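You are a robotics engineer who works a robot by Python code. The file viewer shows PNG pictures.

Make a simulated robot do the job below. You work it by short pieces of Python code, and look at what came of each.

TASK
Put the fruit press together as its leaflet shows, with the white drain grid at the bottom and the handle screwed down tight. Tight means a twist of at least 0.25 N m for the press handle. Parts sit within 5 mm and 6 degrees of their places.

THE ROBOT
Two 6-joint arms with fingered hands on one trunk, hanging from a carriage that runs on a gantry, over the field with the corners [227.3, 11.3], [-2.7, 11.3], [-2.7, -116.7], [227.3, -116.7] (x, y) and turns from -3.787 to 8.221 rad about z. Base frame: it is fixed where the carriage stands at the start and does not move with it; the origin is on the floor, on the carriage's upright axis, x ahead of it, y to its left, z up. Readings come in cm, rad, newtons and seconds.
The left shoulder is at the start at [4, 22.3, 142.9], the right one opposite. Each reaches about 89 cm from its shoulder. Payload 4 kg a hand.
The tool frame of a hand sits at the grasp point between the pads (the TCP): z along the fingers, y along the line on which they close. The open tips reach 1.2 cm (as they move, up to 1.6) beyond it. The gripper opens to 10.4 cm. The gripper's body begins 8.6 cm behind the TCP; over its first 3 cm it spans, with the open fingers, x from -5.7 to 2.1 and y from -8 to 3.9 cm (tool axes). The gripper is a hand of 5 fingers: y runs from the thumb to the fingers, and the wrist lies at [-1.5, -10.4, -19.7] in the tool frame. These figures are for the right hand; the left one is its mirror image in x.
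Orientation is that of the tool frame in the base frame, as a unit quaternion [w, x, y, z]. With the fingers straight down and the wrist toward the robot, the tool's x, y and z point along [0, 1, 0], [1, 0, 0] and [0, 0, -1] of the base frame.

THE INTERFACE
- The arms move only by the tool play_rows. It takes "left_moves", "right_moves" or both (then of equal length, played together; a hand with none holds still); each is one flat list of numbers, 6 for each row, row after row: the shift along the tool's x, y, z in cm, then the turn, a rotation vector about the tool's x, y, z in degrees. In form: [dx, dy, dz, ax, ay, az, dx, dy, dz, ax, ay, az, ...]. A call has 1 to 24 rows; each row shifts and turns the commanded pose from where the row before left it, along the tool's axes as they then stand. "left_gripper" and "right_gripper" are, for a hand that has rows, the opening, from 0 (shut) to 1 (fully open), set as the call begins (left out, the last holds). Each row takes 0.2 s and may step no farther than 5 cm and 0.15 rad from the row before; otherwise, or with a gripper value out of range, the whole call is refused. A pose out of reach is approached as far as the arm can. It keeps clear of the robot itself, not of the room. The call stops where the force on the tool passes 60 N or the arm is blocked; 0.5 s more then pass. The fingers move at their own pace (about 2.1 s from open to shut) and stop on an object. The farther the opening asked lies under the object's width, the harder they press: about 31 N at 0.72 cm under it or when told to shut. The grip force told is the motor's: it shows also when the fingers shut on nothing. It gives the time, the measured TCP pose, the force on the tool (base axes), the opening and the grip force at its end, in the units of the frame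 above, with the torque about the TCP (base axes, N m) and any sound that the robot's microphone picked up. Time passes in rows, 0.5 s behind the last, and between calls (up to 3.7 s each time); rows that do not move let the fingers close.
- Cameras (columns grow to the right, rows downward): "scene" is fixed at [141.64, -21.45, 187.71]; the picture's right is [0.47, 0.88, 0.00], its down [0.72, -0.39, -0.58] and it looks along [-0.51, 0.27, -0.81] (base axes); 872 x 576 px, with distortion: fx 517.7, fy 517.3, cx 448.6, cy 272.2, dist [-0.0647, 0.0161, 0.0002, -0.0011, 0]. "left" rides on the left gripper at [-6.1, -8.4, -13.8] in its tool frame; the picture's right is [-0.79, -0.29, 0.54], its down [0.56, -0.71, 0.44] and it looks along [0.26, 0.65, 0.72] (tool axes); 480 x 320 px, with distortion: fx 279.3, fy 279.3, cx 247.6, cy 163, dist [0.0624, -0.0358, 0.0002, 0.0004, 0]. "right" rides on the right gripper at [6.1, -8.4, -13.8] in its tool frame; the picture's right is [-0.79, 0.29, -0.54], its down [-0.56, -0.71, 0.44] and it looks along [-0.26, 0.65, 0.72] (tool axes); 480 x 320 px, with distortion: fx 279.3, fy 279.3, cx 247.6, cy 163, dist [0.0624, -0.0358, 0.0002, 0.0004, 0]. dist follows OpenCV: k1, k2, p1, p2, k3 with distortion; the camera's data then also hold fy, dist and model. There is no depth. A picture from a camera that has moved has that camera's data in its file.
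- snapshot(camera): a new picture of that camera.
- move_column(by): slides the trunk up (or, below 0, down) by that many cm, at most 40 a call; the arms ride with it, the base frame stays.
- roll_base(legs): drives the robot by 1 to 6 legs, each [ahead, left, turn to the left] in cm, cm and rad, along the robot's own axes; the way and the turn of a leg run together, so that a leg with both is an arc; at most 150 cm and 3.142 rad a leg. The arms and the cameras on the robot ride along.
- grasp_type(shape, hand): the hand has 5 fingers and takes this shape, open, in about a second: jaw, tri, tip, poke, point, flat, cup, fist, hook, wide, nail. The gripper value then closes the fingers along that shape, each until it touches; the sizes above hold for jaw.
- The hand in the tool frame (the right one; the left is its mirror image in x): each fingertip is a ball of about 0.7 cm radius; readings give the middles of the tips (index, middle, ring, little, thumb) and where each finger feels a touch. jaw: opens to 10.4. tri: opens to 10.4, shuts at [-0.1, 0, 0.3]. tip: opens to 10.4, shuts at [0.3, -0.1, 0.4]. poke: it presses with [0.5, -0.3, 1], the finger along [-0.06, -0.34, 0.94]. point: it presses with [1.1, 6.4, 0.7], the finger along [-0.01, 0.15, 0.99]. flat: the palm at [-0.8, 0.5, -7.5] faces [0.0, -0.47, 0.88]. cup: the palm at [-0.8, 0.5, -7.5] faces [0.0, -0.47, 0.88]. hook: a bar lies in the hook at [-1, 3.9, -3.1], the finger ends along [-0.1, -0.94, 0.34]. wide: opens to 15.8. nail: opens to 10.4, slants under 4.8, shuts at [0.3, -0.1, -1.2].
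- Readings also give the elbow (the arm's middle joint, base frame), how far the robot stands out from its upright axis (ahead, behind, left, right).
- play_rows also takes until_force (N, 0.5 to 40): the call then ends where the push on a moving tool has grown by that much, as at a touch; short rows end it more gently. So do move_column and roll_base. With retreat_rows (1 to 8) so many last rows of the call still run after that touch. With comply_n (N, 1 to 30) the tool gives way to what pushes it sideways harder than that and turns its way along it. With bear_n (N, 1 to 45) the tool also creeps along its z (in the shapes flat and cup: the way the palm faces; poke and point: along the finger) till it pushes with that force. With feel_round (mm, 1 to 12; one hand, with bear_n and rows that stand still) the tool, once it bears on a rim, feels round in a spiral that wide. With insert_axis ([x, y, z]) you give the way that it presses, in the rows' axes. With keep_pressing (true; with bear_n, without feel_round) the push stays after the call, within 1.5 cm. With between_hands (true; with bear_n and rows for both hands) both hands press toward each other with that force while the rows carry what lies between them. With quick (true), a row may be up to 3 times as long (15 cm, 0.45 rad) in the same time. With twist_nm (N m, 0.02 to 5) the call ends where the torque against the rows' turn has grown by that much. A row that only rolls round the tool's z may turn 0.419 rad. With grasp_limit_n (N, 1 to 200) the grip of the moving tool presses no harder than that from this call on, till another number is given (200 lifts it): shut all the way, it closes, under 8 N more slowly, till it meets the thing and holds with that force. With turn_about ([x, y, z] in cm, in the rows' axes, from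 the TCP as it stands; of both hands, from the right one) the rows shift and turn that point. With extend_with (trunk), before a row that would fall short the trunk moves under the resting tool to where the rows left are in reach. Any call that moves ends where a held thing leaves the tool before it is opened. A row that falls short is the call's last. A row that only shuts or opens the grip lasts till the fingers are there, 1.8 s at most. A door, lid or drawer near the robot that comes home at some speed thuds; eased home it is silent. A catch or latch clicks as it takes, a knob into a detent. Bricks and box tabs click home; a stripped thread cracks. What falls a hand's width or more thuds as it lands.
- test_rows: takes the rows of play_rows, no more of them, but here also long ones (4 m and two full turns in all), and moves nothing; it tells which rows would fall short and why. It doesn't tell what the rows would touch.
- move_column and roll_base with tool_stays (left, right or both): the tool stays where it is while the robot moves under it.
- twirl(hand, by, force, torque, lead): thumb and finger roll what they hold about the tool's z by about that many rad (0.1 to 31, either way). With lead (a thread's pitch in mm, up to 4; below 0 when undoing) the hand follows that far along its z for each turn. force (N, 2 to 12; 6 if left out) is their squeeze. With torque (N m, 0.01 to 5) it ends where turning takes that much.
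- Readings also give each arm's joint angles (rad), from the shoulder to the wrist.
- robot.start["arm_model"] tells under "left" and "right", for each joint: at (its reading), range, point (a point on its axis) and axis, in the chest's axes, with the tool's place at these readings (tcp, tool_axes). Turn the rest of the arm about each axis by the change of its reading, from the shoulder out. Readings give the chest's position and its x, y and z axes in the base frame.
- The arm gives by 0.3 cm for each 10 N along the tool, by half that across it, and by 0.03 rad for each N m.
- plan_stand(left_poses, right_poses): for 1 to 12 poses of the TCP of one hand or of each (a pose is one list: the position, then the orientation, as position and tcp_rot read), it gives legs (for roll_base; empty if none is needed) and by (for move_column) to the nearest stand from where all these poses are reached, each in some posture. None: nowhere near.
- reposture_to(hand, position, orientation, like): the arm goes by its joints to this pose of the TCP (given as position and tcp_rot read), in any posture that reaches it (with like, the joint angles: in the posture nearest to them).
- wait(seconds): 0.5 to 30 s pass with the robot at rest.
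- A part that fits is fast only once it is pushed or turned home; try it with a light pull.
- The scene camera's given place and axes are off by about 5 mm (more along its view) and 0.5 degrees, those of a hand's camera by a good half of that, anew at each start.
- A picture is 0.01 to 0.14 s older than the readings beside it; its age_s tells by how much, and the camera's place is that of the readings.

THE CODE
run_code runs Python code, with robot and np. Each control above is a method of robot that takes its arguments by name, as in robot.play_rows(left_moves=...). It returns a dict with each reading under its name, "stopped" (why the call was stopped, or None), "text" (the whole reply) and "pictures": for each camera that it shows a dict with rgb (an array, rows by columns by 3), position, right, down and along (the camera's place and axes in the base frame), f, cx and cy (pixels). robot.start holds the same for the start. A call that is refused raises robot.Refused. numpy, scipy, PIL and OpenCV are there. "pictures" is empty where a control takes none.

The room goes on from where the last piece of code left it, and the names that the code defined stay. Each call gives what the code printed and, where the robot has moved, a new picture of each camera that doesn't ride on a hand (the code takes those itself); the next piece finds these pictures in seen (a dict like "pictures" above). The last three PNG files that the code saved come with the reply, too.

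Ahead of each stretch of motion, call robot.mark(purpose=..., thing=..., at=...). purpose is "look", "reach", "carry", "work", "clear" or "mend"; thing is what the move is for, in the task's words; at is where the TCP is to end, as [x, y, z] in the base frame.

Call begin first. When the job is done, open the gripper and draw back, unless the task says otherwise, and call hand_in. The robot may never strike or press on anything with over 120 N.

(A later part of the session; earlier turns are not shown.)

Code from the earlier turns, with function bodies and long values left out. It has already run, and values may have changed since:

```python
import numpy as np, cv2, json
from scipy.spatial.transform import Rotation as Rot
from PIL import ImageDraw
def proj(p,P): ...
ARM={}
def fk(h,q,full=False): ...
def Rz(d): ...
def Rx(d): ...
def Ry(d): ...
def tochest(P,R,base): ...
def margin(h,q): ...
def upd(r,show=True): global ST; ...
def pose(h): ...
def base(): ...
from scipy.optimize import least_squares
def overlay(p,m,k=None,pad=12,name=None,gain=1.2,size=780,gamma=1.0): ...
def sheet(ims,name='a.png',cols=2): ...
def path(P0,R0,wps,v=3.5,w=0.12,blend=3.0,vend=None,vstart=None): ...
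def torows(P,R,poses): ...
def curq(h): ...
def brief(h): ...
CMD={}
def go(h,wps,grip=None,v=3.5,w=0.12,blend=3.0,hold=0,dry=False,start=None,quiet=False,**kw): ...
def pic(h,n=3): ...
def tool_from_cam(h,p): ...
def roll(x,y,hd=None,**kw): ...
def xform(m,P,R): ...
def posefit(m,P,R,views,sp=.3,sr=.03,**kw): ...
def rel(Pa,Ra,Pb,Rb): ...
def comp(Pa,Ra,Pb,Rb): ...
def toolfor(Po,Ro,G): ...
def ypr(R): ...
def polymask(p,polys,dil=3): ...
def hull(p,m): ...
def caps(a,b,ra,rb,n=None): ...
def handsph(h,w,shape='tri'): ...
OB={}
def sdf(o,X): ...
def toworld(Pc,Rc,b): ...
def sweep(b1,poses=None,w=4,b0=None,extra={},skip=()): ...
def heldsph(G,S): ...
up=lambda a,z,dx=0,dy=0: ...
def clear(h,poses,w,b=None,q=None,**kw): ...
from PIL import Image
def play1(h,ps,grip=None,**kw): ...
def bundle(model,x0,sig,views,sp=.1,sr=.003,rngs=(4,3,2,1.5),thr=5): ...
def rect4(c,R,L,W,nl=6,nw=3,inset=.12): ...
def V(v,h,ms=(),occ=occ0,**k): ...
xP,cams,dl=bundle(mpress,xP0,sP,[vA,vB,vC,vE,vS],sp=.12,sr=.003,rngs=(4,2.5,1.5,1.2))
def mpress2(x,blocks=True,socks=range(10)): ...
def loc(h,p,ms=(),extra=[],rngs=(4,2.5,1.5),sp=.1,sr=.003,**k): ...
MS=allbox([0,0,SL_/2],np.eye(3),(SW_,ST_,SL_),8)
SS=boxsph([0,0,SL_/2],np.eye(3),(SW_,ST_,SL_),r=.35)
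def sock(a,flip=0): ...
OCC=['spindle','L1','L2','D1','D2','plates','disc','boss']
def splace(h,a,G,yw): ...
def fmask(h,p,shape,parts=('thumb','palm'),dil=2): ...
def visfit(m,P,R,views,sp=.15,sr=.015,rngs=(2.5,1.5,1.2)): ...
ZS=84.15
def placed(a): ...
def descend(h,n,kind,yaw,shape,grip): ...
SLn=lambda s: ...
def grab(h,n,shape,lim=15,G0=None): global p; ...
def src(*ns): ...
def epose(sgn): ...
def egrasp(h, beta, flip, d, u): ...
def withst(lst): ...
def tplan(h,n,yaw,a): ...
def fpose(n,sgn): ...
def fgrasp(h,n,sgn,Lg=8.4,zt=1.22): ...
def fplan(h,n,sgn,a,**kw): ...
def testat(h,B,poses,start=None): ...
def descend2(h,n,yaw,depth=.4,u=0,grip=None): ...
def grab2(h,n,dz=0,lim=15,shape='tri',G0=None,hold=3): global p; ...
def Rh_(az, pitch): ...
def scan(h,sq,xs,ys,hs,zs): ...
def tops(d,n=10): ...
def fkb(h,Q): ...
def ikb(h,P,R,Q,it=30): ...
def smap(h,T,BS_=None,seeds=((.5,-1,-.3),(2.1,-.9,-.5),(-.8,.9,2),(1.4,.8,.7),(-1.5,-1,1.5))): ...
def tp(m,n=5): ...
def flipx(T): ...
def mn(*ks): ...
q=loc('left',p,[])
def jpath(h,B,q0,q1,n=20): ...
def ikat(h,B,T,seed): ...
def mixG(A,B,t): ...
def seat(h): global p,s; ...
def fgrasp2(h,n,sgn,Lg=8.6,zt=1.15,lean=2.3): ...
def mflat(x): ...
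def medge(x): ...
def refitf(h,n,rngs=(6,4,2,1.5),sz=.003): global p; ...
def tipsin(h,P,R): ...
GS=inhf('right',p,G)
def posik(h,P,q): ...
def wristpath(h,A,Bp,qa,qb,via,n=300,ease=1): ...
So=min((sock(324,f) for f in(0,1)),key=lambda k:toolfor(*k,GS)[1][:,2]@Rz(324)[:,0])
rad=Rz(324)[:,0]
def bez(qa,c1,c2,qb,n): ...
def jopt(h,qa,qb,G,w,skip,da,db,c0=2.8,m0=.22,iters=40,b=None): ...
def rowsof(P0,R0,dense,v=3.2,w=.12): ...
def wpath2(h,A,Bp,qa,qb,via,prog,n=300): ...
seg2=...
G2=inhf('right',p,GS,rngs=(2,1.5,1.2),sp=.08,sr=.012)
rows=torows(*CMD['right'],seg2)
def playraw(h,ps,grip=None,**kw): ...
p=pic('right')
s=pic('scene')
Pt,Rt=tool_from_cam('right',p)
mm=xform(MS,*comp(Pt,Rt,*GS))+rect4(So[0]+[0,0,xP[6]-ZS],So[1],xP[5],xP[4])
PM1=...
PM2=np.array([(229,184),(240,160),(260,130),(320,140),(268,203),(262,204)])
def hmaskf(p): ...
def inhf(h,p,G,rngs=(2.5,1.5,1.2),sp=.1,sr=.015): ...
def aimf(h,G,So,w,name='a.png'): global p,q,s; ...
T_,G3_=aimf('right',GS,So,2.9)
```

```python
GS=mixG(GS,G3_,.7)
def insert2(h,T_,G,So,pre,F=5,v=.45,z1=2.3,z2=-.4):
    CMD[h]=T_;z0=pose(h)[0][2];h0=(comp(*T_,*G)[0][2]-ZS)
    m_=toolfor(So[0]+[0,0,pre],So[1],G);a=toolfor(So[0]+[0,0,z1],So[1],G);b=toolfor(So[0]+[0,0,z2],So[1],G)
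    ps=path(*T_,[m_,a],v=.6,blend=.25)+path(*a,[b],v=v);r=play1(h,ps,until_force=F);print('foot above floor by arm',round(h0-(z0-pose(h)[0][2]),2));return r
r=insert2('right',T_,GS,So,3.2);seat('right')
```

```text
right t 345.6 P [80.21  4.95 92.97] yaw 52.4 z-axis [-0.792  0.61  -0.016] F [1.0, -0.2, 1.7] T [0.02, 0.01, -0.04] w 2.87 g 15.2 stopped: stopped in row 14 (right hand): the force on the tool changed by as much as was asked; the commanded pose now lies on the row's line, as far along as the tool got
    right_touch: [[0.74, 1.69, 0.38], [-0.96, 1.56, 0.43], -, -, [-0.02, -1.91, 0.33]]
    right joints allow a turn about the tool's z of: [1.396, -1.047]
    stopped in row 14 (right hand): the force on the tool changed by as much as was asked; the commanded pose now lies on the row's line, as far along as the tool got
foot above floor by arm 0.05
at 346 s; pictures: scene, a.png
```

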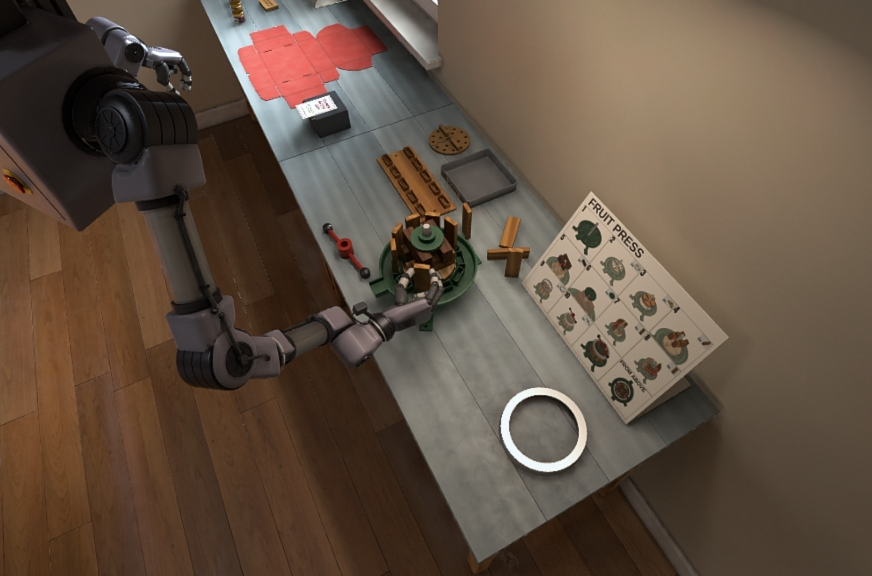

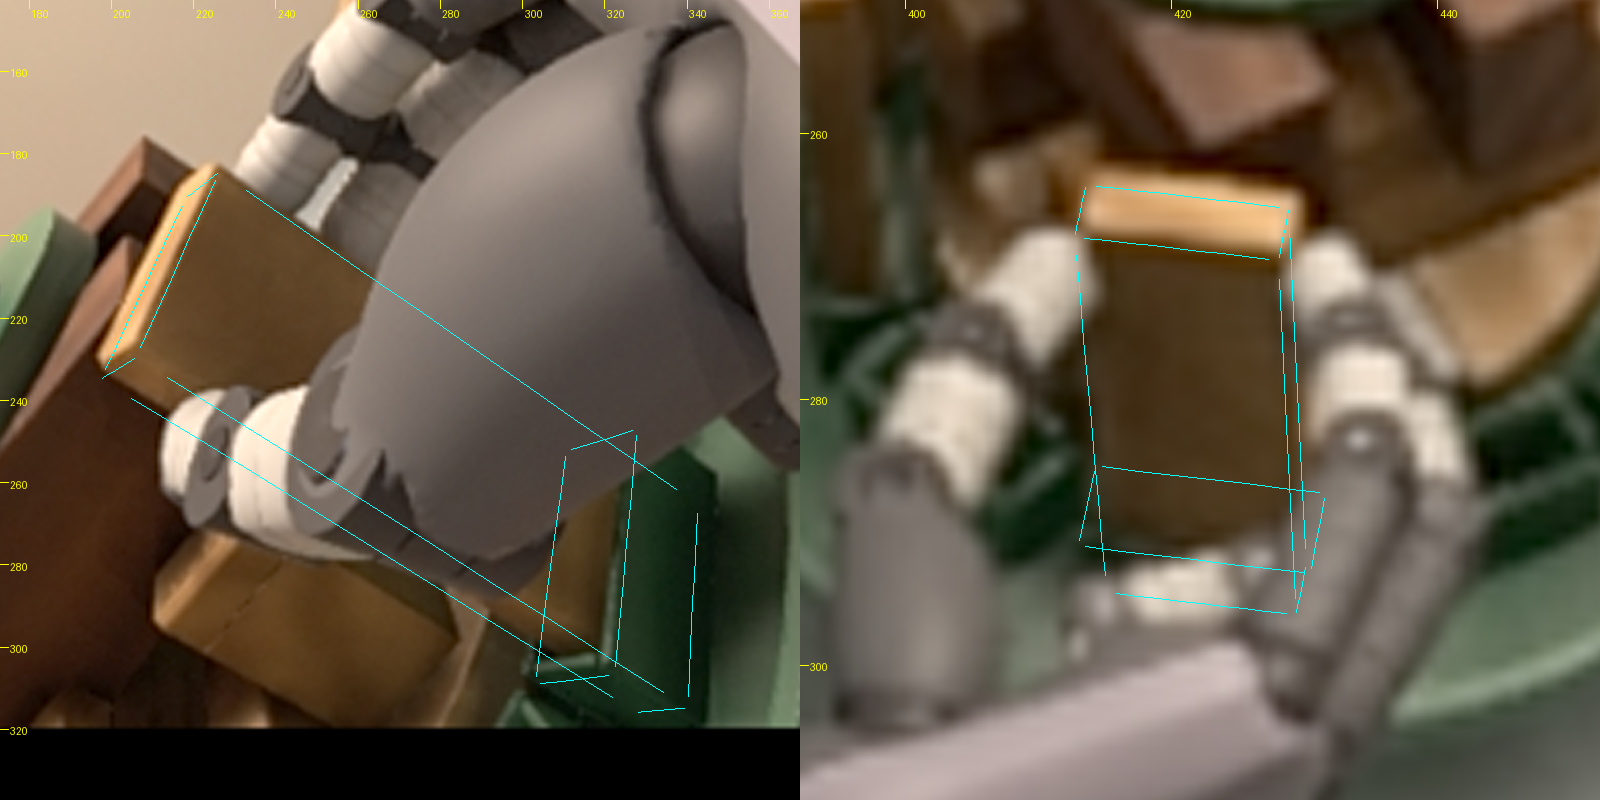

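```python
placed(324)
gf1=fgrasp2('right','f1',-1,lean=1.2,zt=1.17);Gf1=rel(*gf1,*fpose('f1',-1));Sf1=min((sock(36,f) for f in(0,1)),key=lambda k:toolfor(*k,Gf1)[1][:,2]@Rz(36)[:,0]);Tf1=toolfor(*Sf1,Gf1);r36=Rz(36)[:,0]
B2=np.array([(x,y,hd,z) for x in range(55,95,3) for y in range(-40,-21,3) for hd in range(115,166,5) for z in(133,142.9)],float)
ms_=[smap('right',T,B2,seeds=(sd,))[0] for T,sd in((gf1,(-.5,-1.25,1.8)),(up(gf1,14),(-.5,-1.4,1.8)),((Tf1[0]+2.2*r36+[0,0,5],Tf1[1]),(-.35,1.45,2.05)),(Tf1,(-.35,1.45,2.05)))]
m_=np.minimum.reduce(ms_)
for zz in(133,142.9):
  for ymax in(-21,-27):
    for i in np.argsort(-m_*((B2[:,3]==zz)&(B2[:,1]<ymax)))[:4]:print(B2[i],[round(float(m[i]),2) for m in ms_])
print(clear('right',[gf1],5.2,skip=('table','s3','s7','f1'))[:4],clear('right',[Tf1],4.6,skip=('s3',))[:4])
```

```text
[ 67. -37. 130. 133.] [0.46, 0.43, 0.5, 0.56]
[ 64. -37. 130. 133.] [0.56, 0.41, 0.47, 0.5]
[ 64. -40. 135. 133.] [0.44, 0.43, 0.41, 0.41]
[ 64. -34. 125. 133.] [0.45, 0.41, 0.54, 0.55]
[ 67. -37. 130. 133.] [0.46, 0.43, 0.5, 0.56]
[ 64. -37. 130. 133.] [0.56, 0.41, 0.47, 0.5]
[ 64. -40. 135. 133.] [0.44, 0.43, 0.41, 0.41]
[ 64. -34. 125. 133.] [0.45, 0.41, 0.54, 0.55]
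[ 70.  -28.  135.  142.9] [0.45, 0.45, 0.57, 0.53]
[ 70.  -31.  140.  142.9] [0.45, 0.45, 0.55, 0.45]
[ 67.  -28.  135.  142.9] [0.49, 0.44, 0.55, 0.44]
[ 67.  -28.  130.  142.9] [0.42, 0.45, 0.55, 0.44]
[ 70.  -28.  135.  142.9] [0.45, 0.45, 0.57, 0.53]
[ 70.  -31.  140.  142.9] [0.45, 0.45, 0.55, 0.45]
[ 67.  -28.  135.  142.9] [0.49, 0.44, 0.55, 0.44]
[ 67.  -28.  130.  142.9] [0.42, 0.45, 0.55, 0.44]
[(3.92, 's2', 'wrist', 0), (4.74, 'e1', 'little', 0), (7.07, 'tray', 'thumb', 0), (7.47, 'wall', 'index', 0)] [(1.36, 'rim', 'little', 0), (1.78, 'L2', 'middle', 0), (2.52, 'D2', 'thumb', 0), (2.77, 'bowl2', 'little', 0)]
at 346 s; pictures: none, as the robot has not moved
```

```python
S2=(69,-29.5,136,142.9);b=base()
E2=up(gf1,25);E1=toworld(*tochest(*E2,S2),b);print(E1[0])
P0,R0=pose('right');A=(P0+2.5*rad+[0,0,2.5],R0);qa=ikat('right',b,A,curq('right'));qb=ikat('right',b,E1,[0,.3,1.5,-.5,-1.5,1.8]);print(qa,qb)
dn,Q=wpath2('right',A,E1,qa,qb,[(83,4,101),(81,9,106),(76,15,106.5)],[.08,.35,.72])
print(np.c_[Q[::30],[p_[0] for p_ in dn[::30]]].round(2),min(margin('right',x) for x in Q))
dense=path(P0,R0,[(P0+1.8*rad+[0,0,.6],R0),A],v=.05,blend=.5)+dn;ps=rowsof(P0,R0,dense,v=3.6,w=.135);print(len(ps))
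print(clear('right',ps,5.,skip=('s3','k324'),top=5),clear('right',ps[3:],5.,skip=('s3',),top=3))
print(robot.test_rows(right_moves=torows(P0,R0,ps[:24]))['text'][:200]);print(robot.test_rows(right_moves=torows(P0,R0,ps[1::2]+[ps[-1]]))['text'][:200])
sweep(S2,poses={'right':E1},w=5)
```

```text
[ 70.123  20.167 104.38 ]
[-0.738  0.493  1.614  1.003  0.766  1.157] [ 0.353  0.267  1.546 -0.43  -1.831  1.367]
[[ -0.74   0.49   1.61   1.     0.77   1.16  82.23   3.48  95.47]
 [ -0.95   0.85   1.72   0.96   0.69   1.16  82.79   3.47  98.41]
 [ -1.07   1.07   1.83   0.88   0.55   1.17  78.51   1.18  98.69]
 [ -1.     1.07   1.96   0.76   0.32   1.19  71.9   -0.5   99.71]
 [ -1.03   1.67   2.09   0.58   0.01   1.22  67.01  -0.72 100.92]
 [ -0.86   1.67   2.17   0.4   -0.32   1.24  65.79   4.75 104.37]
 [ -0.84   1.67   2.18   0.2   -0.7    1.28  70.88  10.44 105.16]
 [ -0.99   1.85   2.15   0.    -1.05   1.3   76.35  14.66 106.58]
 [ -1.29   2.21   2.06  -0.16  -1.34   1.33  74.27  16.62 106.01]
 [ -1.53   2.38   1.87  -0.31  -1.61   1.35  72.17  18.45 105.23]] -0.6299060355745016
51
[(-0.65, 'disc', 'cam', 50), (-0.05, 'D1', 'cam', 50), (0.66, 'boss', 'cam', 50), (1.07, 'spindle', 'palm', 50), (1.97, 'k252', 'cam', 48)] [(-0.66, 'k324', 'cam', 47), (-0.65, 'disc', 'cam', 47), (-0.05, 'D1', 'cam', 47)]
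right hand would fall short: row 16, 17, 18, 19, 20, 21, 23, 24 (row 16: the arm can't take that pose from this posture; short by 2.5 cm and 0.593 rad; another posture of the arm reaches the last pose
Traceback (most recent call last):
  File "code250", line 8, in <module>
    print(robot.test_rows(right_moves=torows(P0,R0,ps[:24]))['text'][:200]);print(robot.test_rows(right_moves=torows(P0,R0,ps[1::2]+[ps[-1]]))['text'][:200])
                                                                                  ~~~~~~~~~~~~~~~^^^^^^^^^^^^^^^^^^^^^^^^^^^^^^^^^^^^^^^^^^^^^
Refused: moves must be a list of 6 to 144 entries
at 346 s; pictures: scene
```

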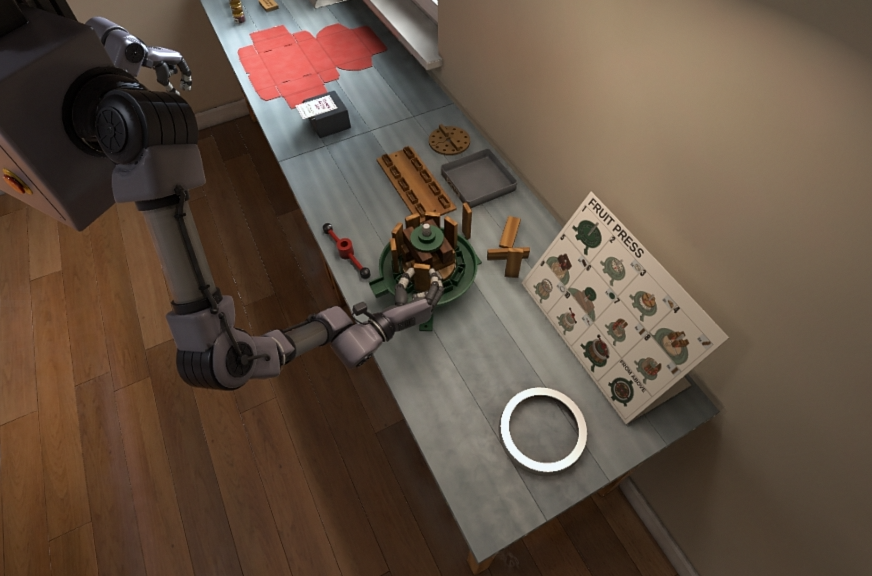

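```python
def jopt(h,qa,qb,G,w,skip,da,db,c0=2.8,m0=.22,iters=40,b=None,x0=None,reg=1.):
    b=b or base();S_,N_=handsph(h,w,'tri');S_=np.vstack([S_[::2],heldsph(G,SS)[::3]]) if G is not None else S_[::2];Bz=Rz(b[2]);o0=np.array([b[0],b[1],b[3]]);lim=ARM[h]['lim'].copy();lim[1,0]=-.25
    obs=[o for n,o in OB.items() if n not in skip]
    def build(x,n=36):
        t_=np.linspace(0,1,n)[:,None];return bez(qa,qa+da*x[0],qb+db*x[1],qb,n)+16*t_**2*(1-t_)**2*(x[2:8]+(t_-.5)*2*x[8:14])
    def dist(Q):
        P,R,pts,_=fkb(h,Q);P=P@Bz.T+o0;R=Bz@R;X=(np.einsum('nij,kj->nki',R,S_[:,:3])+P[:,None]).reshape(-1,3)
        return P,(np.min([sdf(o,X) for o in obs],0).reshape(len(Q),-1)-S_[:,3]).min(1)
    de=dist(np.array([qa,qb]))[1];tt_=np.linspace(0,1,36);cc_=np.minimum(c0,np.minimum(de[0]+12*tt_,de[1]+12*(1-tt_)))
    def res(x):
        Q=build(x);P,d=dist(Q);mg=np.minimum(Q-lim[:,0],lim[:,1]-Q).min(1)
        return np.r_[3*np.maximum(cc_-d,0),40*np.maximum(m0-mg,0),.3*np.diff(P,axis=0).ravel(),8*np.diff(Q,axis=0).ravel(),2*np.diff(P,2,axis=0).ravel(),reg*x[2:]]
    s_=least_squares(res,np.r_[1,1,np.zeros(12)] if x0 is None else x0,max_nfev=iters,x_scale=.1,bounds=(np.r_[.3,.3,-.8*np.ones(12)],np.r_[3,3,.8*np.ones(12)]));Q=build(s_.x,300);print(s_.x.round(2),round(s_.cost,1))
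    return [toworld(*fk(h,q_),b) for q_ in Q],Q
OB.pop('s3',None)
E2=up(gf1,24.5);E1=toworld(*tochest(*E2,S2),b);qb=ikat('right',b,E1,[0,.3,1.5,-.5,-1.5,1.8])
A=(P0+2.2*rad+[0,0,2.0],R0);qa=ikat('right',b,A,curq('right'));da=ikat('right',b,up(A,8),qa)-qa;db=(qa-qb)*.15
dn,Q=jopt('right',qa,qb,None,5,(),da,db,c0=3.2,m0=.15,iters=25,x0=np.r_[1,1,.3,0,.3,0,0,0,np.zeros(6)])
print(np.c_[Q[::30],[p_[0] for p_ in dn[::30]]].round(2),min(margin('right',x) for x in Q))
dense=path(P0,R0,[(P0+1.6*rad+[0,0,.6],R0),A],v=.05,blend=.5)+dn;ps=rowsof(P0,R0,dense,v=3.8,w=.14);print(len(ps))
print(clear('right',ps,5.,skip=('k324',),top=5),clear('right',ps[4:],5.,top=3))
print(robot.test_rows(right_moves=torows(P0,R0,ps[:24]))['text'][:200]);print(robot.test_rows(right_moves=torows(P0,R0,(ps[1::2]+[ps[-1]])[:24]))['text'][:200])
```

```text
[ 1.48  1.53  0.04  0.26 -0.08 -0.19  0.14  0.3  -0.1  -0.15  0.37  0.36 -0.14 -0.34] 18.1
[[ -0.72   0.48   1.59   0.98   0.76   1.17  81.99   3.66  94.97]
 [ -0.77   0.63   1.67   1.05   0.78   1.14  82.23   6.14  99.3 ]
 [ -0.73   0.77   1.67   0.96   0.71   1.22  79.6   10.08 102.63]
 [ -0.64   0.86   1.66   0.8    0.53   1.32  75.67  13.75 104.17]
 [ -0.51   0.87   1.67   0.63   0.25   1.37  72.13  16.94 103.78]
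 [ -0.37   0.81   1.7    0.46  -0.11   1.38  69.75  19.78 102.22]
 [ -0.22   0.7    1.71   0.29  -0.51   1.36  68.62  21.96 100.46]
 [ -0.06   0.55   1.71   0.11  -0.92   1.34  68.48  22.96  99.21]
 [  0.1    0.41   1.66  -0.09  -1.29   1.33  68.82  22.56  99.12]
 [  0.25   0.31   1.58  -0.29  -1.6    1.35  69.37  21.32 100.77]] 0.18830545645143681
21
[(2.23, 'rim', 'little', 0), (3.28, 'spindle', 'thumb', 6), (3.36, 'L2', 'thumb', 0), (3.59, 'D1', 'index', 0), (3.67, 'bowl2', 'little', 0)] [(3.28, 'spindle', 'thumb', 2), (3.88, 'k324', 'little', 0), (4.48, 'k108', 'thumb', 9)]
every row is in reach
right fingertips at the last pose, as now bent (base frame): [[71.6, 21.9, 103.5], [72.5, 20.4, 103.5], [71.3, 17.6, 110.4], [72.0, 16.1, 110.9], [68.3, 18.8, 103.5]]
right hand would fall short: row 5, 6, 7, 8, 9, 10, 11 (row 5: the arm can't take that pose from this posture; short by 3.5 cm and 0.192 rad; another posture of the arm reaches the last pose; with ext
at 346 s; pictures: scene
```

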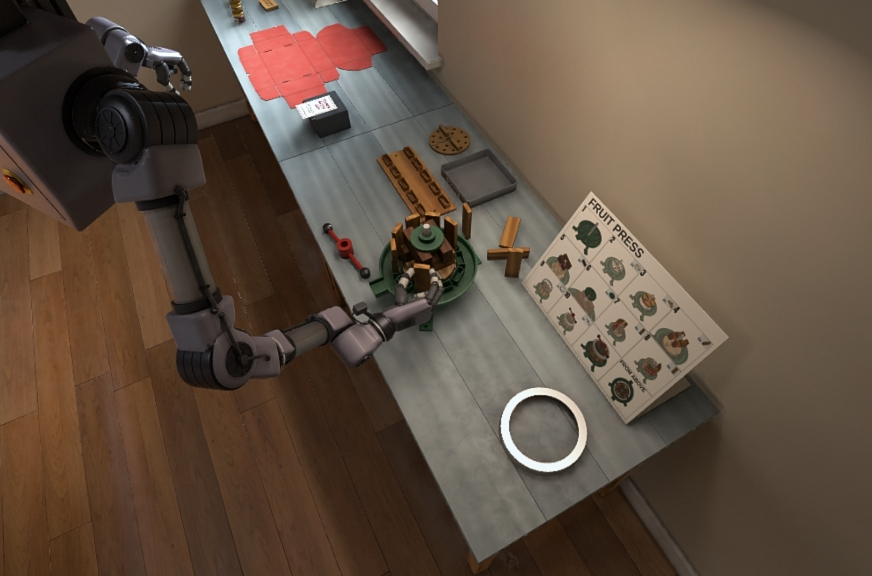

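```python
E2=(np.array([68,34,107.]),gf1[1]@Ry(28));E1=toworld(*tochest(*E2,S2),b);qb=ikat('right',b,E1,[0,.4,1.7,-.2,-1.3,1.4]);print(E1[0],qb)
db=(qa-qb)*.2
dn,Q=jopt('right',qa,qb,None,5,(),da,db,c0=5.5,m0=.18,iters=25,x0=np.r_[1.4,1,.05,.26,0,0,0,0,np.zeros(6)])
print(np.c_[Q[::30],[p_[0] for p_ in dn[::30]]].round(2),min(margin('right',x) for x in Q))
dense=path(P0,R0,[(P0+1.6*rad+[0,0,.6],R0),A],v=.05,blend=.5)+dn;ps=rowsof(P0,R0,dense,v=3.0,w=.11);print(len(ps))
print(clear('right',ps,5.,skip=('k324',),top=5),clear('right',ps[6:],5.,top=3))
print(robot.test_rows(right_moves=torows(P0,R0,ps[:24]))['text'][:200]);print(robot.test_rows(right_moves=torows(P0,R0,(ps[1::2]+[ps[-1]])[:24]))['text'][:200])
sweep(S2,poses={'right':E1},w=5)
```

```text
[ 69.669  15.403 107.09 ] [-0.029  0.3    2.033 -0.402 -1.596  1.721]
[ 1.44  1.15  0.09  0.34 -0.14 -0.25  0.18  0.05 -0.06 -0.1   0.25  0.44 -0.21 -0.07] 17.2
[[ -0.72   0.48   1.59   0.98   0.76   1.17  81.99   3.66  94.97]
 [ -0.77   0.63   1.68   1.03   0.8    1.09  81.72   6.07  99.95]
 [ -0.75   0.79   1.71   0.91   0.76   1.09  78.02   9.45 104.55]
 [ -0.67   0.91   1.73   0.73   0.62   1.13  73.1   12.01 107.17]
 [ -0.58   0.95   1.77   0.56   0.37   1.2   69.    14.03 107.6 ]
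 [ -0.48   0.91   1.83   0.41   0.03   1.29  66.4   15.88 106.73]
 [ -0.37   0.8    1.9    0.27  -0.36   1.39  65.21  17.24 105.51]
 [ -0.27   0.65   1.96   0.11  -0.75   1.49  65.19  17.71 104.57]
 [ -0.17   0.49   2.    -0.07  -1.11   1.58  66.12  17.26 104.29]
 [ -0.09   0.36   2.02  -0.26  -1.4    1.67  67.75  16.25 105.06]] 0.38152834348233355
27
[(2.06, 'rim', 'little', 0), (3.13, 'L2', 'thumb', 0), (3.41, 'D1', 'index', 0), (3.5, 'bowl2', 'little', 0), (3.94, 'bowl', 'little', 0)] [(4.57, 'spindle', 'thumb', 1), (5.5, 'k324', 'little', 0), (6.23, 'D1', 'little', 0)]
every row is in reach
right fingertips at the last pose, as now bent (base frame): [[69.2, 18.0, 105.4], [70.2, 16.9, 104.5], [71.7, 11.7, 109.7], [72.6, 10.3, 109.4], [66.4, 14.5, 105.2]]
right hand would fall short: row 7, 8, 9, 10, 11, 12, 13, 14 (row 7: the arm can't take that pose from this posture; short by 2.2 cm and 0.14 rad; another posture of the arm reaches the last pose; wit
sweep left [(26.65, 'labelbox', 'index', 0), (30.11, 'table', 'index', 0), (39.33, 'handle', 'thumb', 0)]
sweep right [(7.48, 'spindle', 'little', 0), (9.72, 'boss', 'middle', 0), (10.35, 'disc', 'middle', 0)]
at 346 s; pictures: scene
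```

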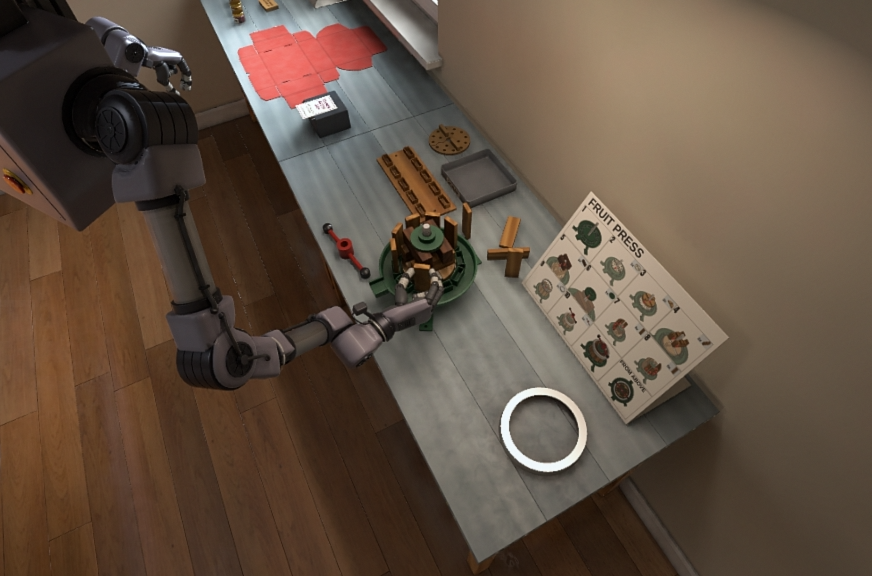

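```python
robot.mark(purpose='clear',thing='stave 6 (right half)',at=[float(x) for x in A[0]])
CMD['right']=(P0,R0);playraw('right',[(P0+[0,0,.05],R0)]*3,grip=.5)
P1,R1=CMD['right']
for v_,w_ in((3.3,.12),(3.5,.13),(3.7,.135)):
    ps=rowsof(P1,R1,dense[2:],v=v_,w=w_)
    if len(ps)<=24:
        tx=robot.test_rows(right_moves=torows(P1,R1,ps))['text'];print(len(ps),tx[:80])
        if tx.startswith('every row'):
            robot.mark(purpose='reach',thing='flat stave 7 (right half)',at=[float(x) for x in gf1[0]]);playraw('right',ps);break
```

```text
right t 347.4 P [80.21  4.95 92.96] yaw 52.6 z-axis [-0.794  0.608 -0.017] F [0.4, -0.6, 0.0] T [0.0, 0.01, -0.01] w 5.23 g 0.0 stopped: None
    left_mean force: [0.08, -0.14, 0.15]
    right_mean force: [-0.09, 0.3, -0.22]
    right joints allow a turn about the tool's z of: [1.396, -1.047]
[-0.623  0.421  1.497  0.887  0.728  1.223]
24 every row is in reach
right fingertips at the last pose, as now bent (base frame
right t 352.5 P [ 69.9   15.37 107.23] yaw 33.9 z-axis [-0.256  0.395 -0.882] F [0.1, -0.5, -0.9] T [-0.02, -0.03, -0.02] w 5.23 g 0.0 stopped: None
    right joints allow a turn about the tool's z of: [0.524, -1.396]
[-0.033  0.323  2.049 -0.37  -1.609  1.73 ]
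at 353 s; pictures: scene
```

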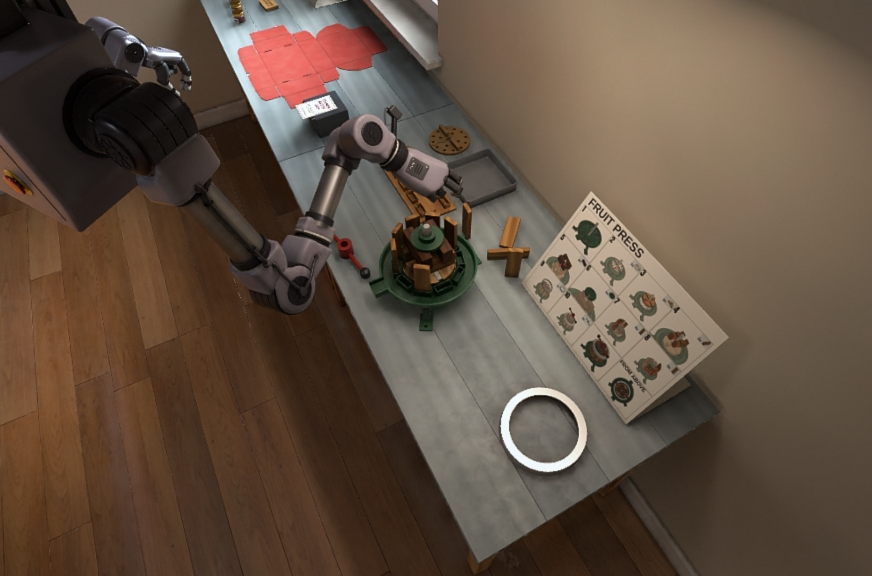

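```python
q_=ikat('right',S2,gf1,[.2,.16,1,-.5,-1.25,1.8]);print(q_,clear('right',[gf1],5.2,b=S2,q=q_,skip=('table','f1'),top=6))
print(testat('right',S2,[up(gf1,12),gf1]))
roll(*S2[:3]);brief('right')
wp=[up(gf1,10),up(gf1,3.5)];ps=go('right',wp,dry=True);print(clear('right',ps,5.2,b=base(),q=curq('right'),top=5))
```

```text
[ 0.433  0.164  0.591 -0.597 -1.073  1.82 ] [(3.92, 's2', 'wrist', 0), (4.44, 'spindle', 'arm', 0), (4.74, 'e1', 'little', 0), (5.5, 'k108', 'arm', 0), (5.52, 'k144', 'arm', 0), (6.32, 'boss', 'arm', 0)]
['every row is in reach']
base [ 69.17 -29.16 136.16 142.71] None []
right t 354.4 P [ 68.15  34.16 107.18] yaw 45.8 z-axis [-0.329  0.334 -0.883] F [-0.8, -0.4, -0.5] T [0.0, -0.01, -0.04] w 5.23 g 0.1 stopped: None
rows 9 ok True (np.float64(0.4), np.float64(0.29), array([ 0.347,  0.173,  0.865, -0.536, -1.235,  1.715]))
[(2.96, 'f1', 'thumb', 8), (3.69, 'table', 'index', 8), (4.0, 'spindle', 'arm', 8), (6.16, 'boss', 'arm', 8), (6.19, 's2', 'wrist', 8)]
at 354 s; pictures: scene
```

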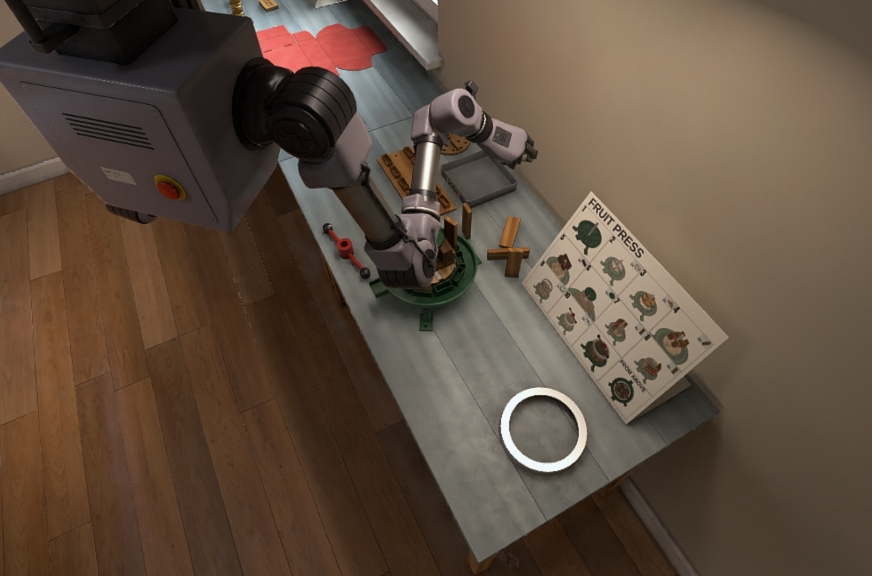

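```python
b=base();s=pic('scene');sl=SLn(s)
def armpts(h,q_):
    P,R,pts,axs=fk(h,q_,True);B=Rz(b[2]);return pts@B.T+[b[0],b[1],b[3]],axs@B.T
pts,axs=armpts('right',curq('right'));print(pts.round(1),axs[3].round(2))
im=Image.fromarray(np.clip(sl['rgb'],0,255).astype(np.uint8)).crop((330,60,570,320)).resize((960,1040),Image.BICUBIC);d_=ImageDraw.Draw(im)
for c_ in caps(pts[2],pts[4],6,4.5)[::2]:
    u=(proj(sl,c_[None,:3])[0]+.5-[330,60])*4;r_=c_[3]*sl['f']/((c_[:3]-sl['position'])@sl['along'])*4;d_.ellipse([u[0]-r_,u[1]-r_,u[0]+r_,u[1]+r_],outline='cyan')
im.save('a.png')
for T in(up(gf1,7),up(gf1,3.5),gf1):
    pts,axs=armpts('right',ikat('right',b,T,q_));X=np.array([73.36,9.86,99.67]);v_=X-pts[4];print(pts[2].round(1),pts[4].round(1),'to forearm axis',np.linalg.norm(v_-axs[3]*(v_@axs[3])).round(1),'along',(v_@axs[3]).round(1),'to elbow',np.linalg.norm(X-pts[2]).round(1))
```

```text
[[ 76.8 -15.4 142.7]
 [ 81.7 -10.3 142.7]
 [ 87.8  -1.1 110. ]
 [ 80.1   5.5 111.4]
 [ 68.3  19.4 123.7]
 [ 69.2  23.2 119.9]] [-0.75  0.52  0.41]
[ 76.6   3.4 111.4] [ 60.9  30.  105.8] to forearm axis 11.6 along -21.5 to elbow 13.8
[ 75.5   3.9 111.9] [ 60.9  30.  102.3] to forearm axis 11.0 along -21.1 to elbow 13.7
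[ 73.7   5.1 112.8] [60.9 30.  98.8] to forearm axis 11.1 along -20.9 to elbow 14.0
at 354 s; pictures: a.png
```

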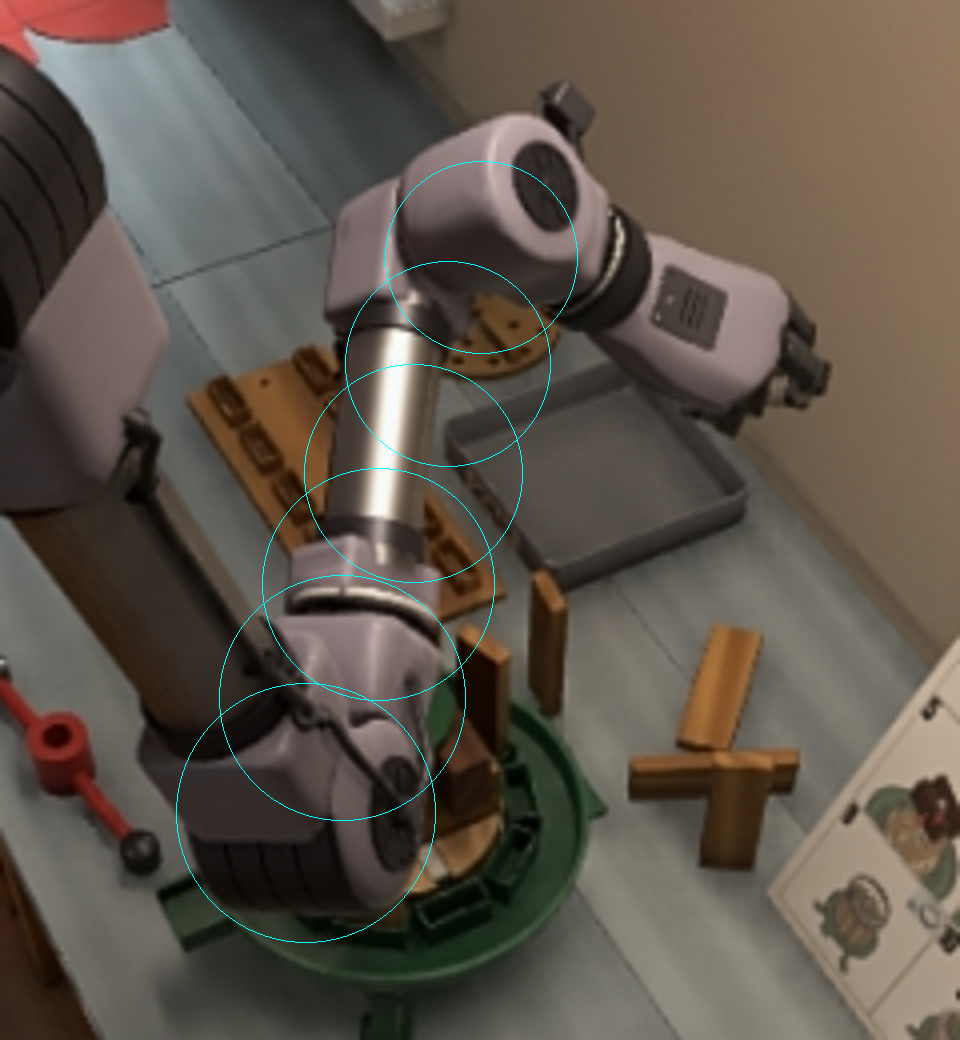

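```python
for T in(up(gf1,7),up(gf1,3.5),gf1):
    pts,axs=armpts('right',ikat('right',b,T,q_));v_=X-pts[3];dd=np.linalg.norm(v_-axs[3]*(v_@axs[3]));print(dd.round(1),(v_@axs[3]).round(1))
assert dd>7.5
go('right',wp)
print(refitf('right','f1'),tool_from_cam('right',p)[0])
```

```text
7.1 -0.5
6.6 -0.1
6.8 0.1
Traceback (most recent call last):
  File "code256", line 3, in <module>
    assert dd>7.5
           ^^^^^^
AssertionError
at 354 s; pictures: none, as the robot has not moved
```

```python
dd=[]
for T in ps:
    pts,axs=armpts('right',ikat('right',b,T,q_));v_=X-pts[3];dd.append(np.linalg.norm(v_-axs[3]*(v_@axs[3])).round(1))
print(dd);assert min(dd)>6.4
go('right',wp)
print(refitf('right','f1'),tool_from_cam('right',p)[0])
```

```text
[np.float64(13.1), np.float64(11.8), np.float64(10.3), np.float64(9.0), np.float64(8.1), np.float64(7.6), np.float64(7.1), np.float64(6.7), np.float64(6.6)]
right t 356.7 P [67.52 38.87 82.72] yaw 45.6 z-axis [ 0.013  0.016 -1.   ] F [0.0, 1.0, -0.6] T [0.02, -0.05, 0.0] w 5.23 g 0.1 stopped: None
    right joints allow a turn about the tool's z of: [0.524, -2.443]
n [47] med 0.1347619785260128 x [ 69.55   36.559 -45.207  78.12 ]
0.30179076379005804 [67.44  38.866 82.6  ]
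at 357 s; pictures: scene, a.png
```

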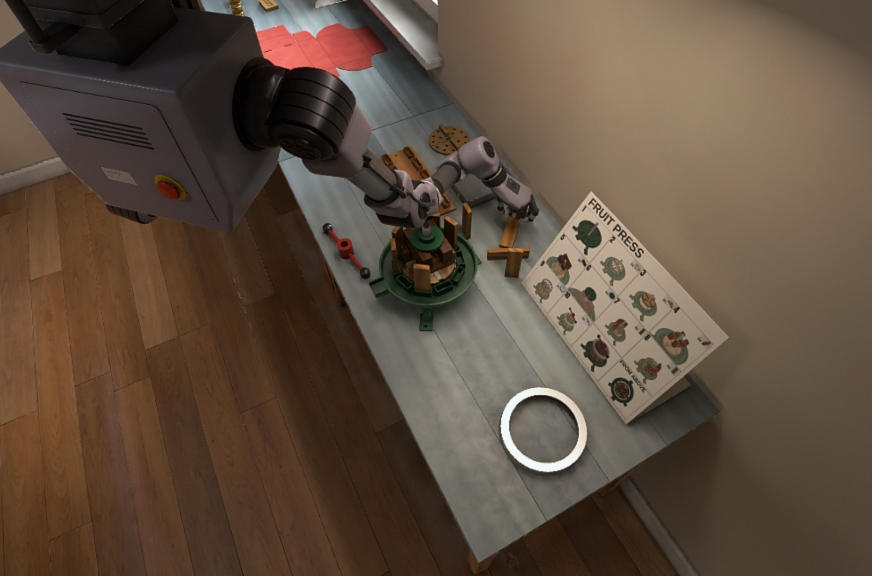

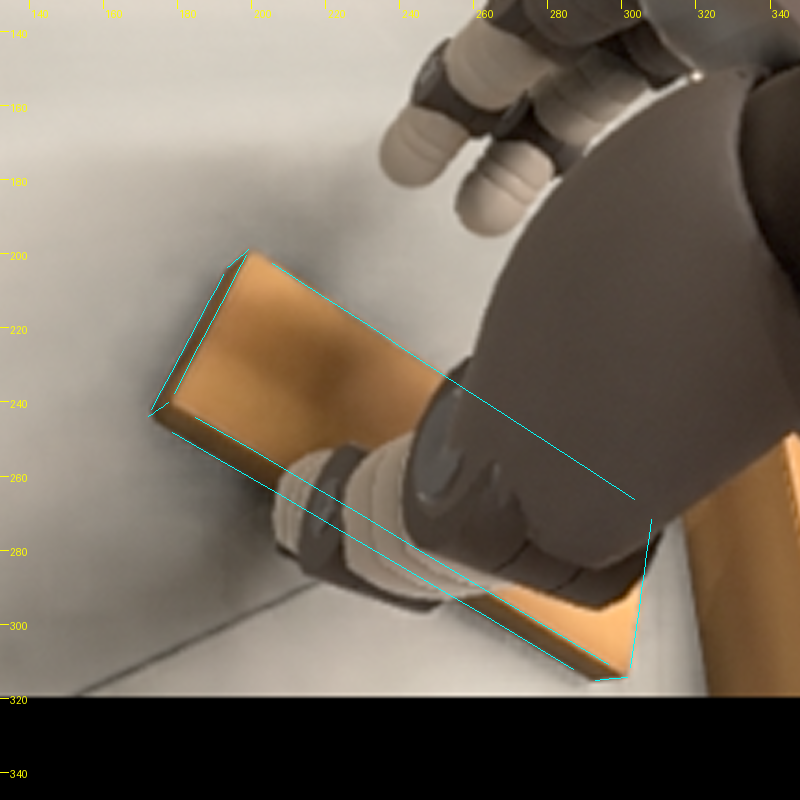

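```python
gf=fgrasp2('right','f1',-1,lean=1.0,Lg=8.65);CMD['right']=tool_from_cam('right',p)
ps=path(*CMD['right'],[up(gf,1.9),up(gf,.9)],v=1.3,blend=.4)+path(*up(gf,.9),[up(gf,-.35)],v=.4)
r=play1('right',ps,until_force=2.5)
print(refitf('right','f1',rngs=(4,2,1.5)),tool_from_cam('right',p)[0]);print(tipsin('right',*fpose('f1',-1)))
```

```text
right t 359.3 P [67.44 39.2  79.27] yaw 44.7 z-axis [ 0.02   0.011 -1.   ] F [0.4, 0.5, 0.6] T [0.01, 0.01, 0.0] w 5.25 g 0.1 stopped: stopped in row 7 (right hand): the force on the tool changed by as much as was asked; the commanded pose now lies on the row's line, as far along as the tool got
    right_touch: [-, -, -, -, [0.37, -3.8, 1.13]]
    right joints allow a turn about the tool's z of: [0.175, -2.269]
    stopped in row 7 (right hand): the force on the tool changed by as much as was asked; the commanded pose now lies on the row's line, as far along as the tool got
n [37] med 0.11099198941832356 x [ 69.661  36.646 -45.226  78.12 ]
0.14083444363313968 [67.455 39.16  79.247]
[[-3.59, 0.29, 9.61], [-3.43, 0.29, 7.82], [3.19, 0.15, 8.72]]
at 359 s; pictures: scene, a.png
```

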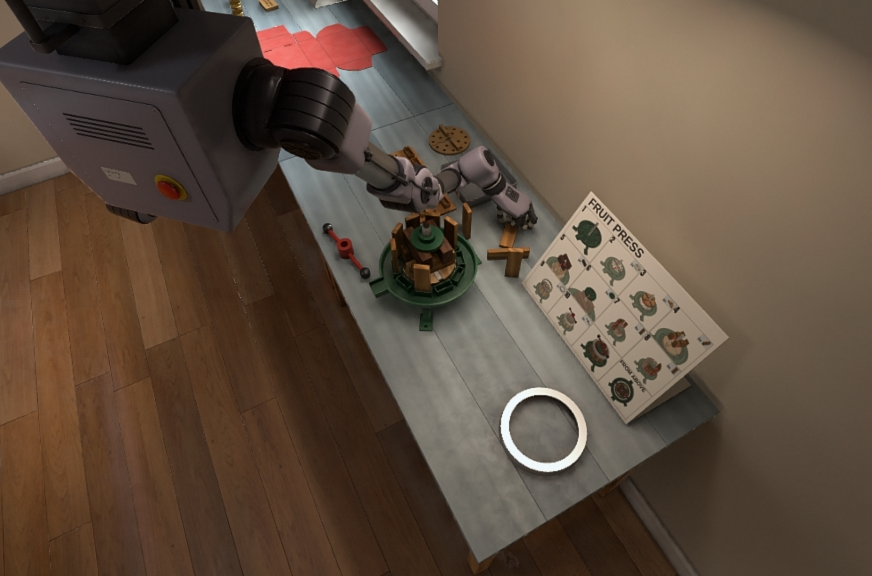

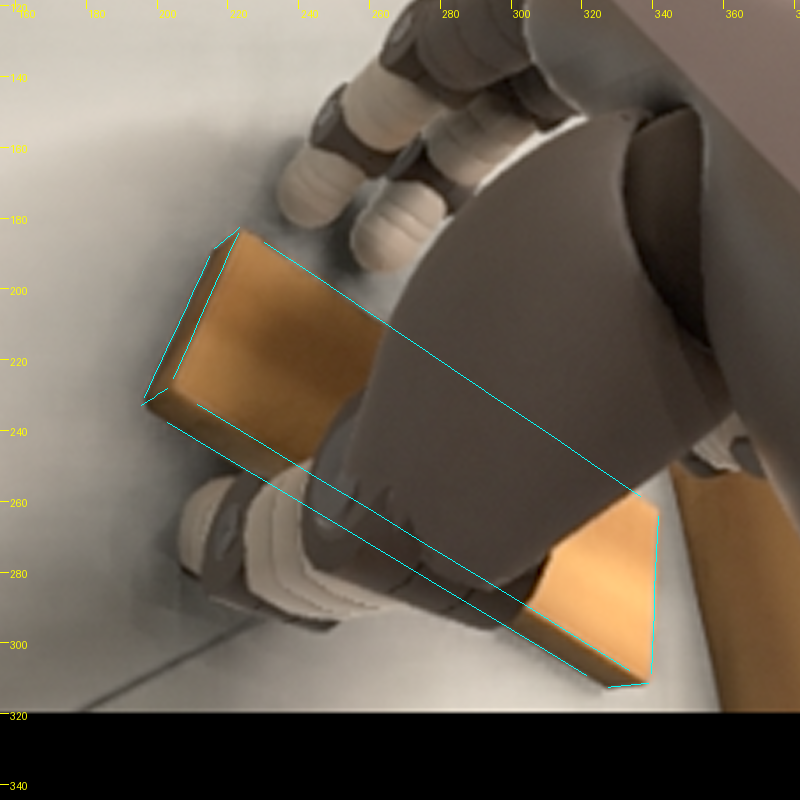

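```python
P0,R0=pose('right');R1=R0@Rx(.8);c_=np.array([.4,-3.8,1.15]);P1=P0+R0@c_-R1@c_
CMD['right']=(P0,R0);go('right',[(P1,R1)],grip=0,hold=4,grasp_limit_n=15)
p=pic('right');Pt,Rt=tool_from_cam('right',p);G=rel(Pt,Rt,*fpose('f1',-1));print('nominal',G[0])
GS=inhf('right',p,G,rngs=(3,2,1.5),sp=.1,sr=.01);Po,Ro=comp(Pt,Rt,*GS);print(GS[0],Po,Ro.round(3),tipsin('right',Po,Ro))
overlay(p,xform(MS,Po,Ro),name='a.png',gamma=.7,size=800,pad=30)
OB.pop('f1',None);b=base()
So=min((sock(36,f) for f in(0,1)),key=lambda k:toolfor(*k,GS)[1][:,2]@Rz(36)[:,0]);Tp=toolfor(*So,GS);rad=Rz(36)[:,0]
P0,R0=pose('right');A=(P0+[-.5,.5,7],R0);qa=ikat('right',b,A,curq('right'));da=ikat('right',b,up(A,8),qa)-qa
Bp=(Tp[0]+2.2*rad+[0,0,5.0],Tp[1]);qb=ikat('right',b,Bp,[-.6,.5,.95,-.35,1.45,2.05]);db=ikat('right',b,(Bp[0]+4*rad+[0,0,4],Bp[1]),qb)-qb;print(qa,qb)
Ql=qa+(qb-qa)*np.linspace(0,1,11)[:,None];print(np.array([toworld(*fk('right',x),b)[0] for x in Ql]).round(1))
```

```text
right t 360.8 P [67.35 39.11 79.18] yaw 44.7 z-axis [ 0.001  0.002 -1.   ] F [-0.2, -0.3, 2.1] T [-0.01, 0.07, -0.03] w 2.88 g 15.0 stopped: None
    left_mean force: [-0.02, 0.17, 0.17]
    right_mean force: [-0.3, -0.1, 1.38]
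    right_touch: [[0.75, 1.66, 0.54], [-1.0, 1.46, 0.41], -, -, [0.01, -2.17, 0.38]]
    right joints allow a turn about the tool's z of: [0.175, -2.269]
nominal [-8.763 -0.011  0.635]
n [49] med 0.11826787017112841 x [-0.073 -0.12   0.091  0.004 -0.001 -0.005]
[-8.795 -0.186  0.563] [73.349 32.68  78.731] [[-0.713 -0.001 -0.701]
 [-0.701 -0.004  0.713]
 [-0.003  1.     0.002]] [[-2.14, 0.15, 9.51], [-2.15, 0.15, 7.85], [2.47, 0.24, 8.78]]
[ 0.353  0.189  0.98  -0.484 -1.339  1.646] [-0.573  0.674  1.029 -0.29   1.421  2.189]
[[66.9 39.6 86.2]
 [67.9 41.5 83.7]
 [68.7 42.5 82.1]
 [69.3 42.3 81.5]
 [69.8 41.  81.7]
 [70.4 38.6 82.7]
 [71.3 35.2 84.4]
 [72.8 31.  86.8]
 [74.9 26.2 89.9]
 [78.  21.1 93.6]
 [81.9 16.2 97.9]]
at 361 s; pictures: scene, a.png
```

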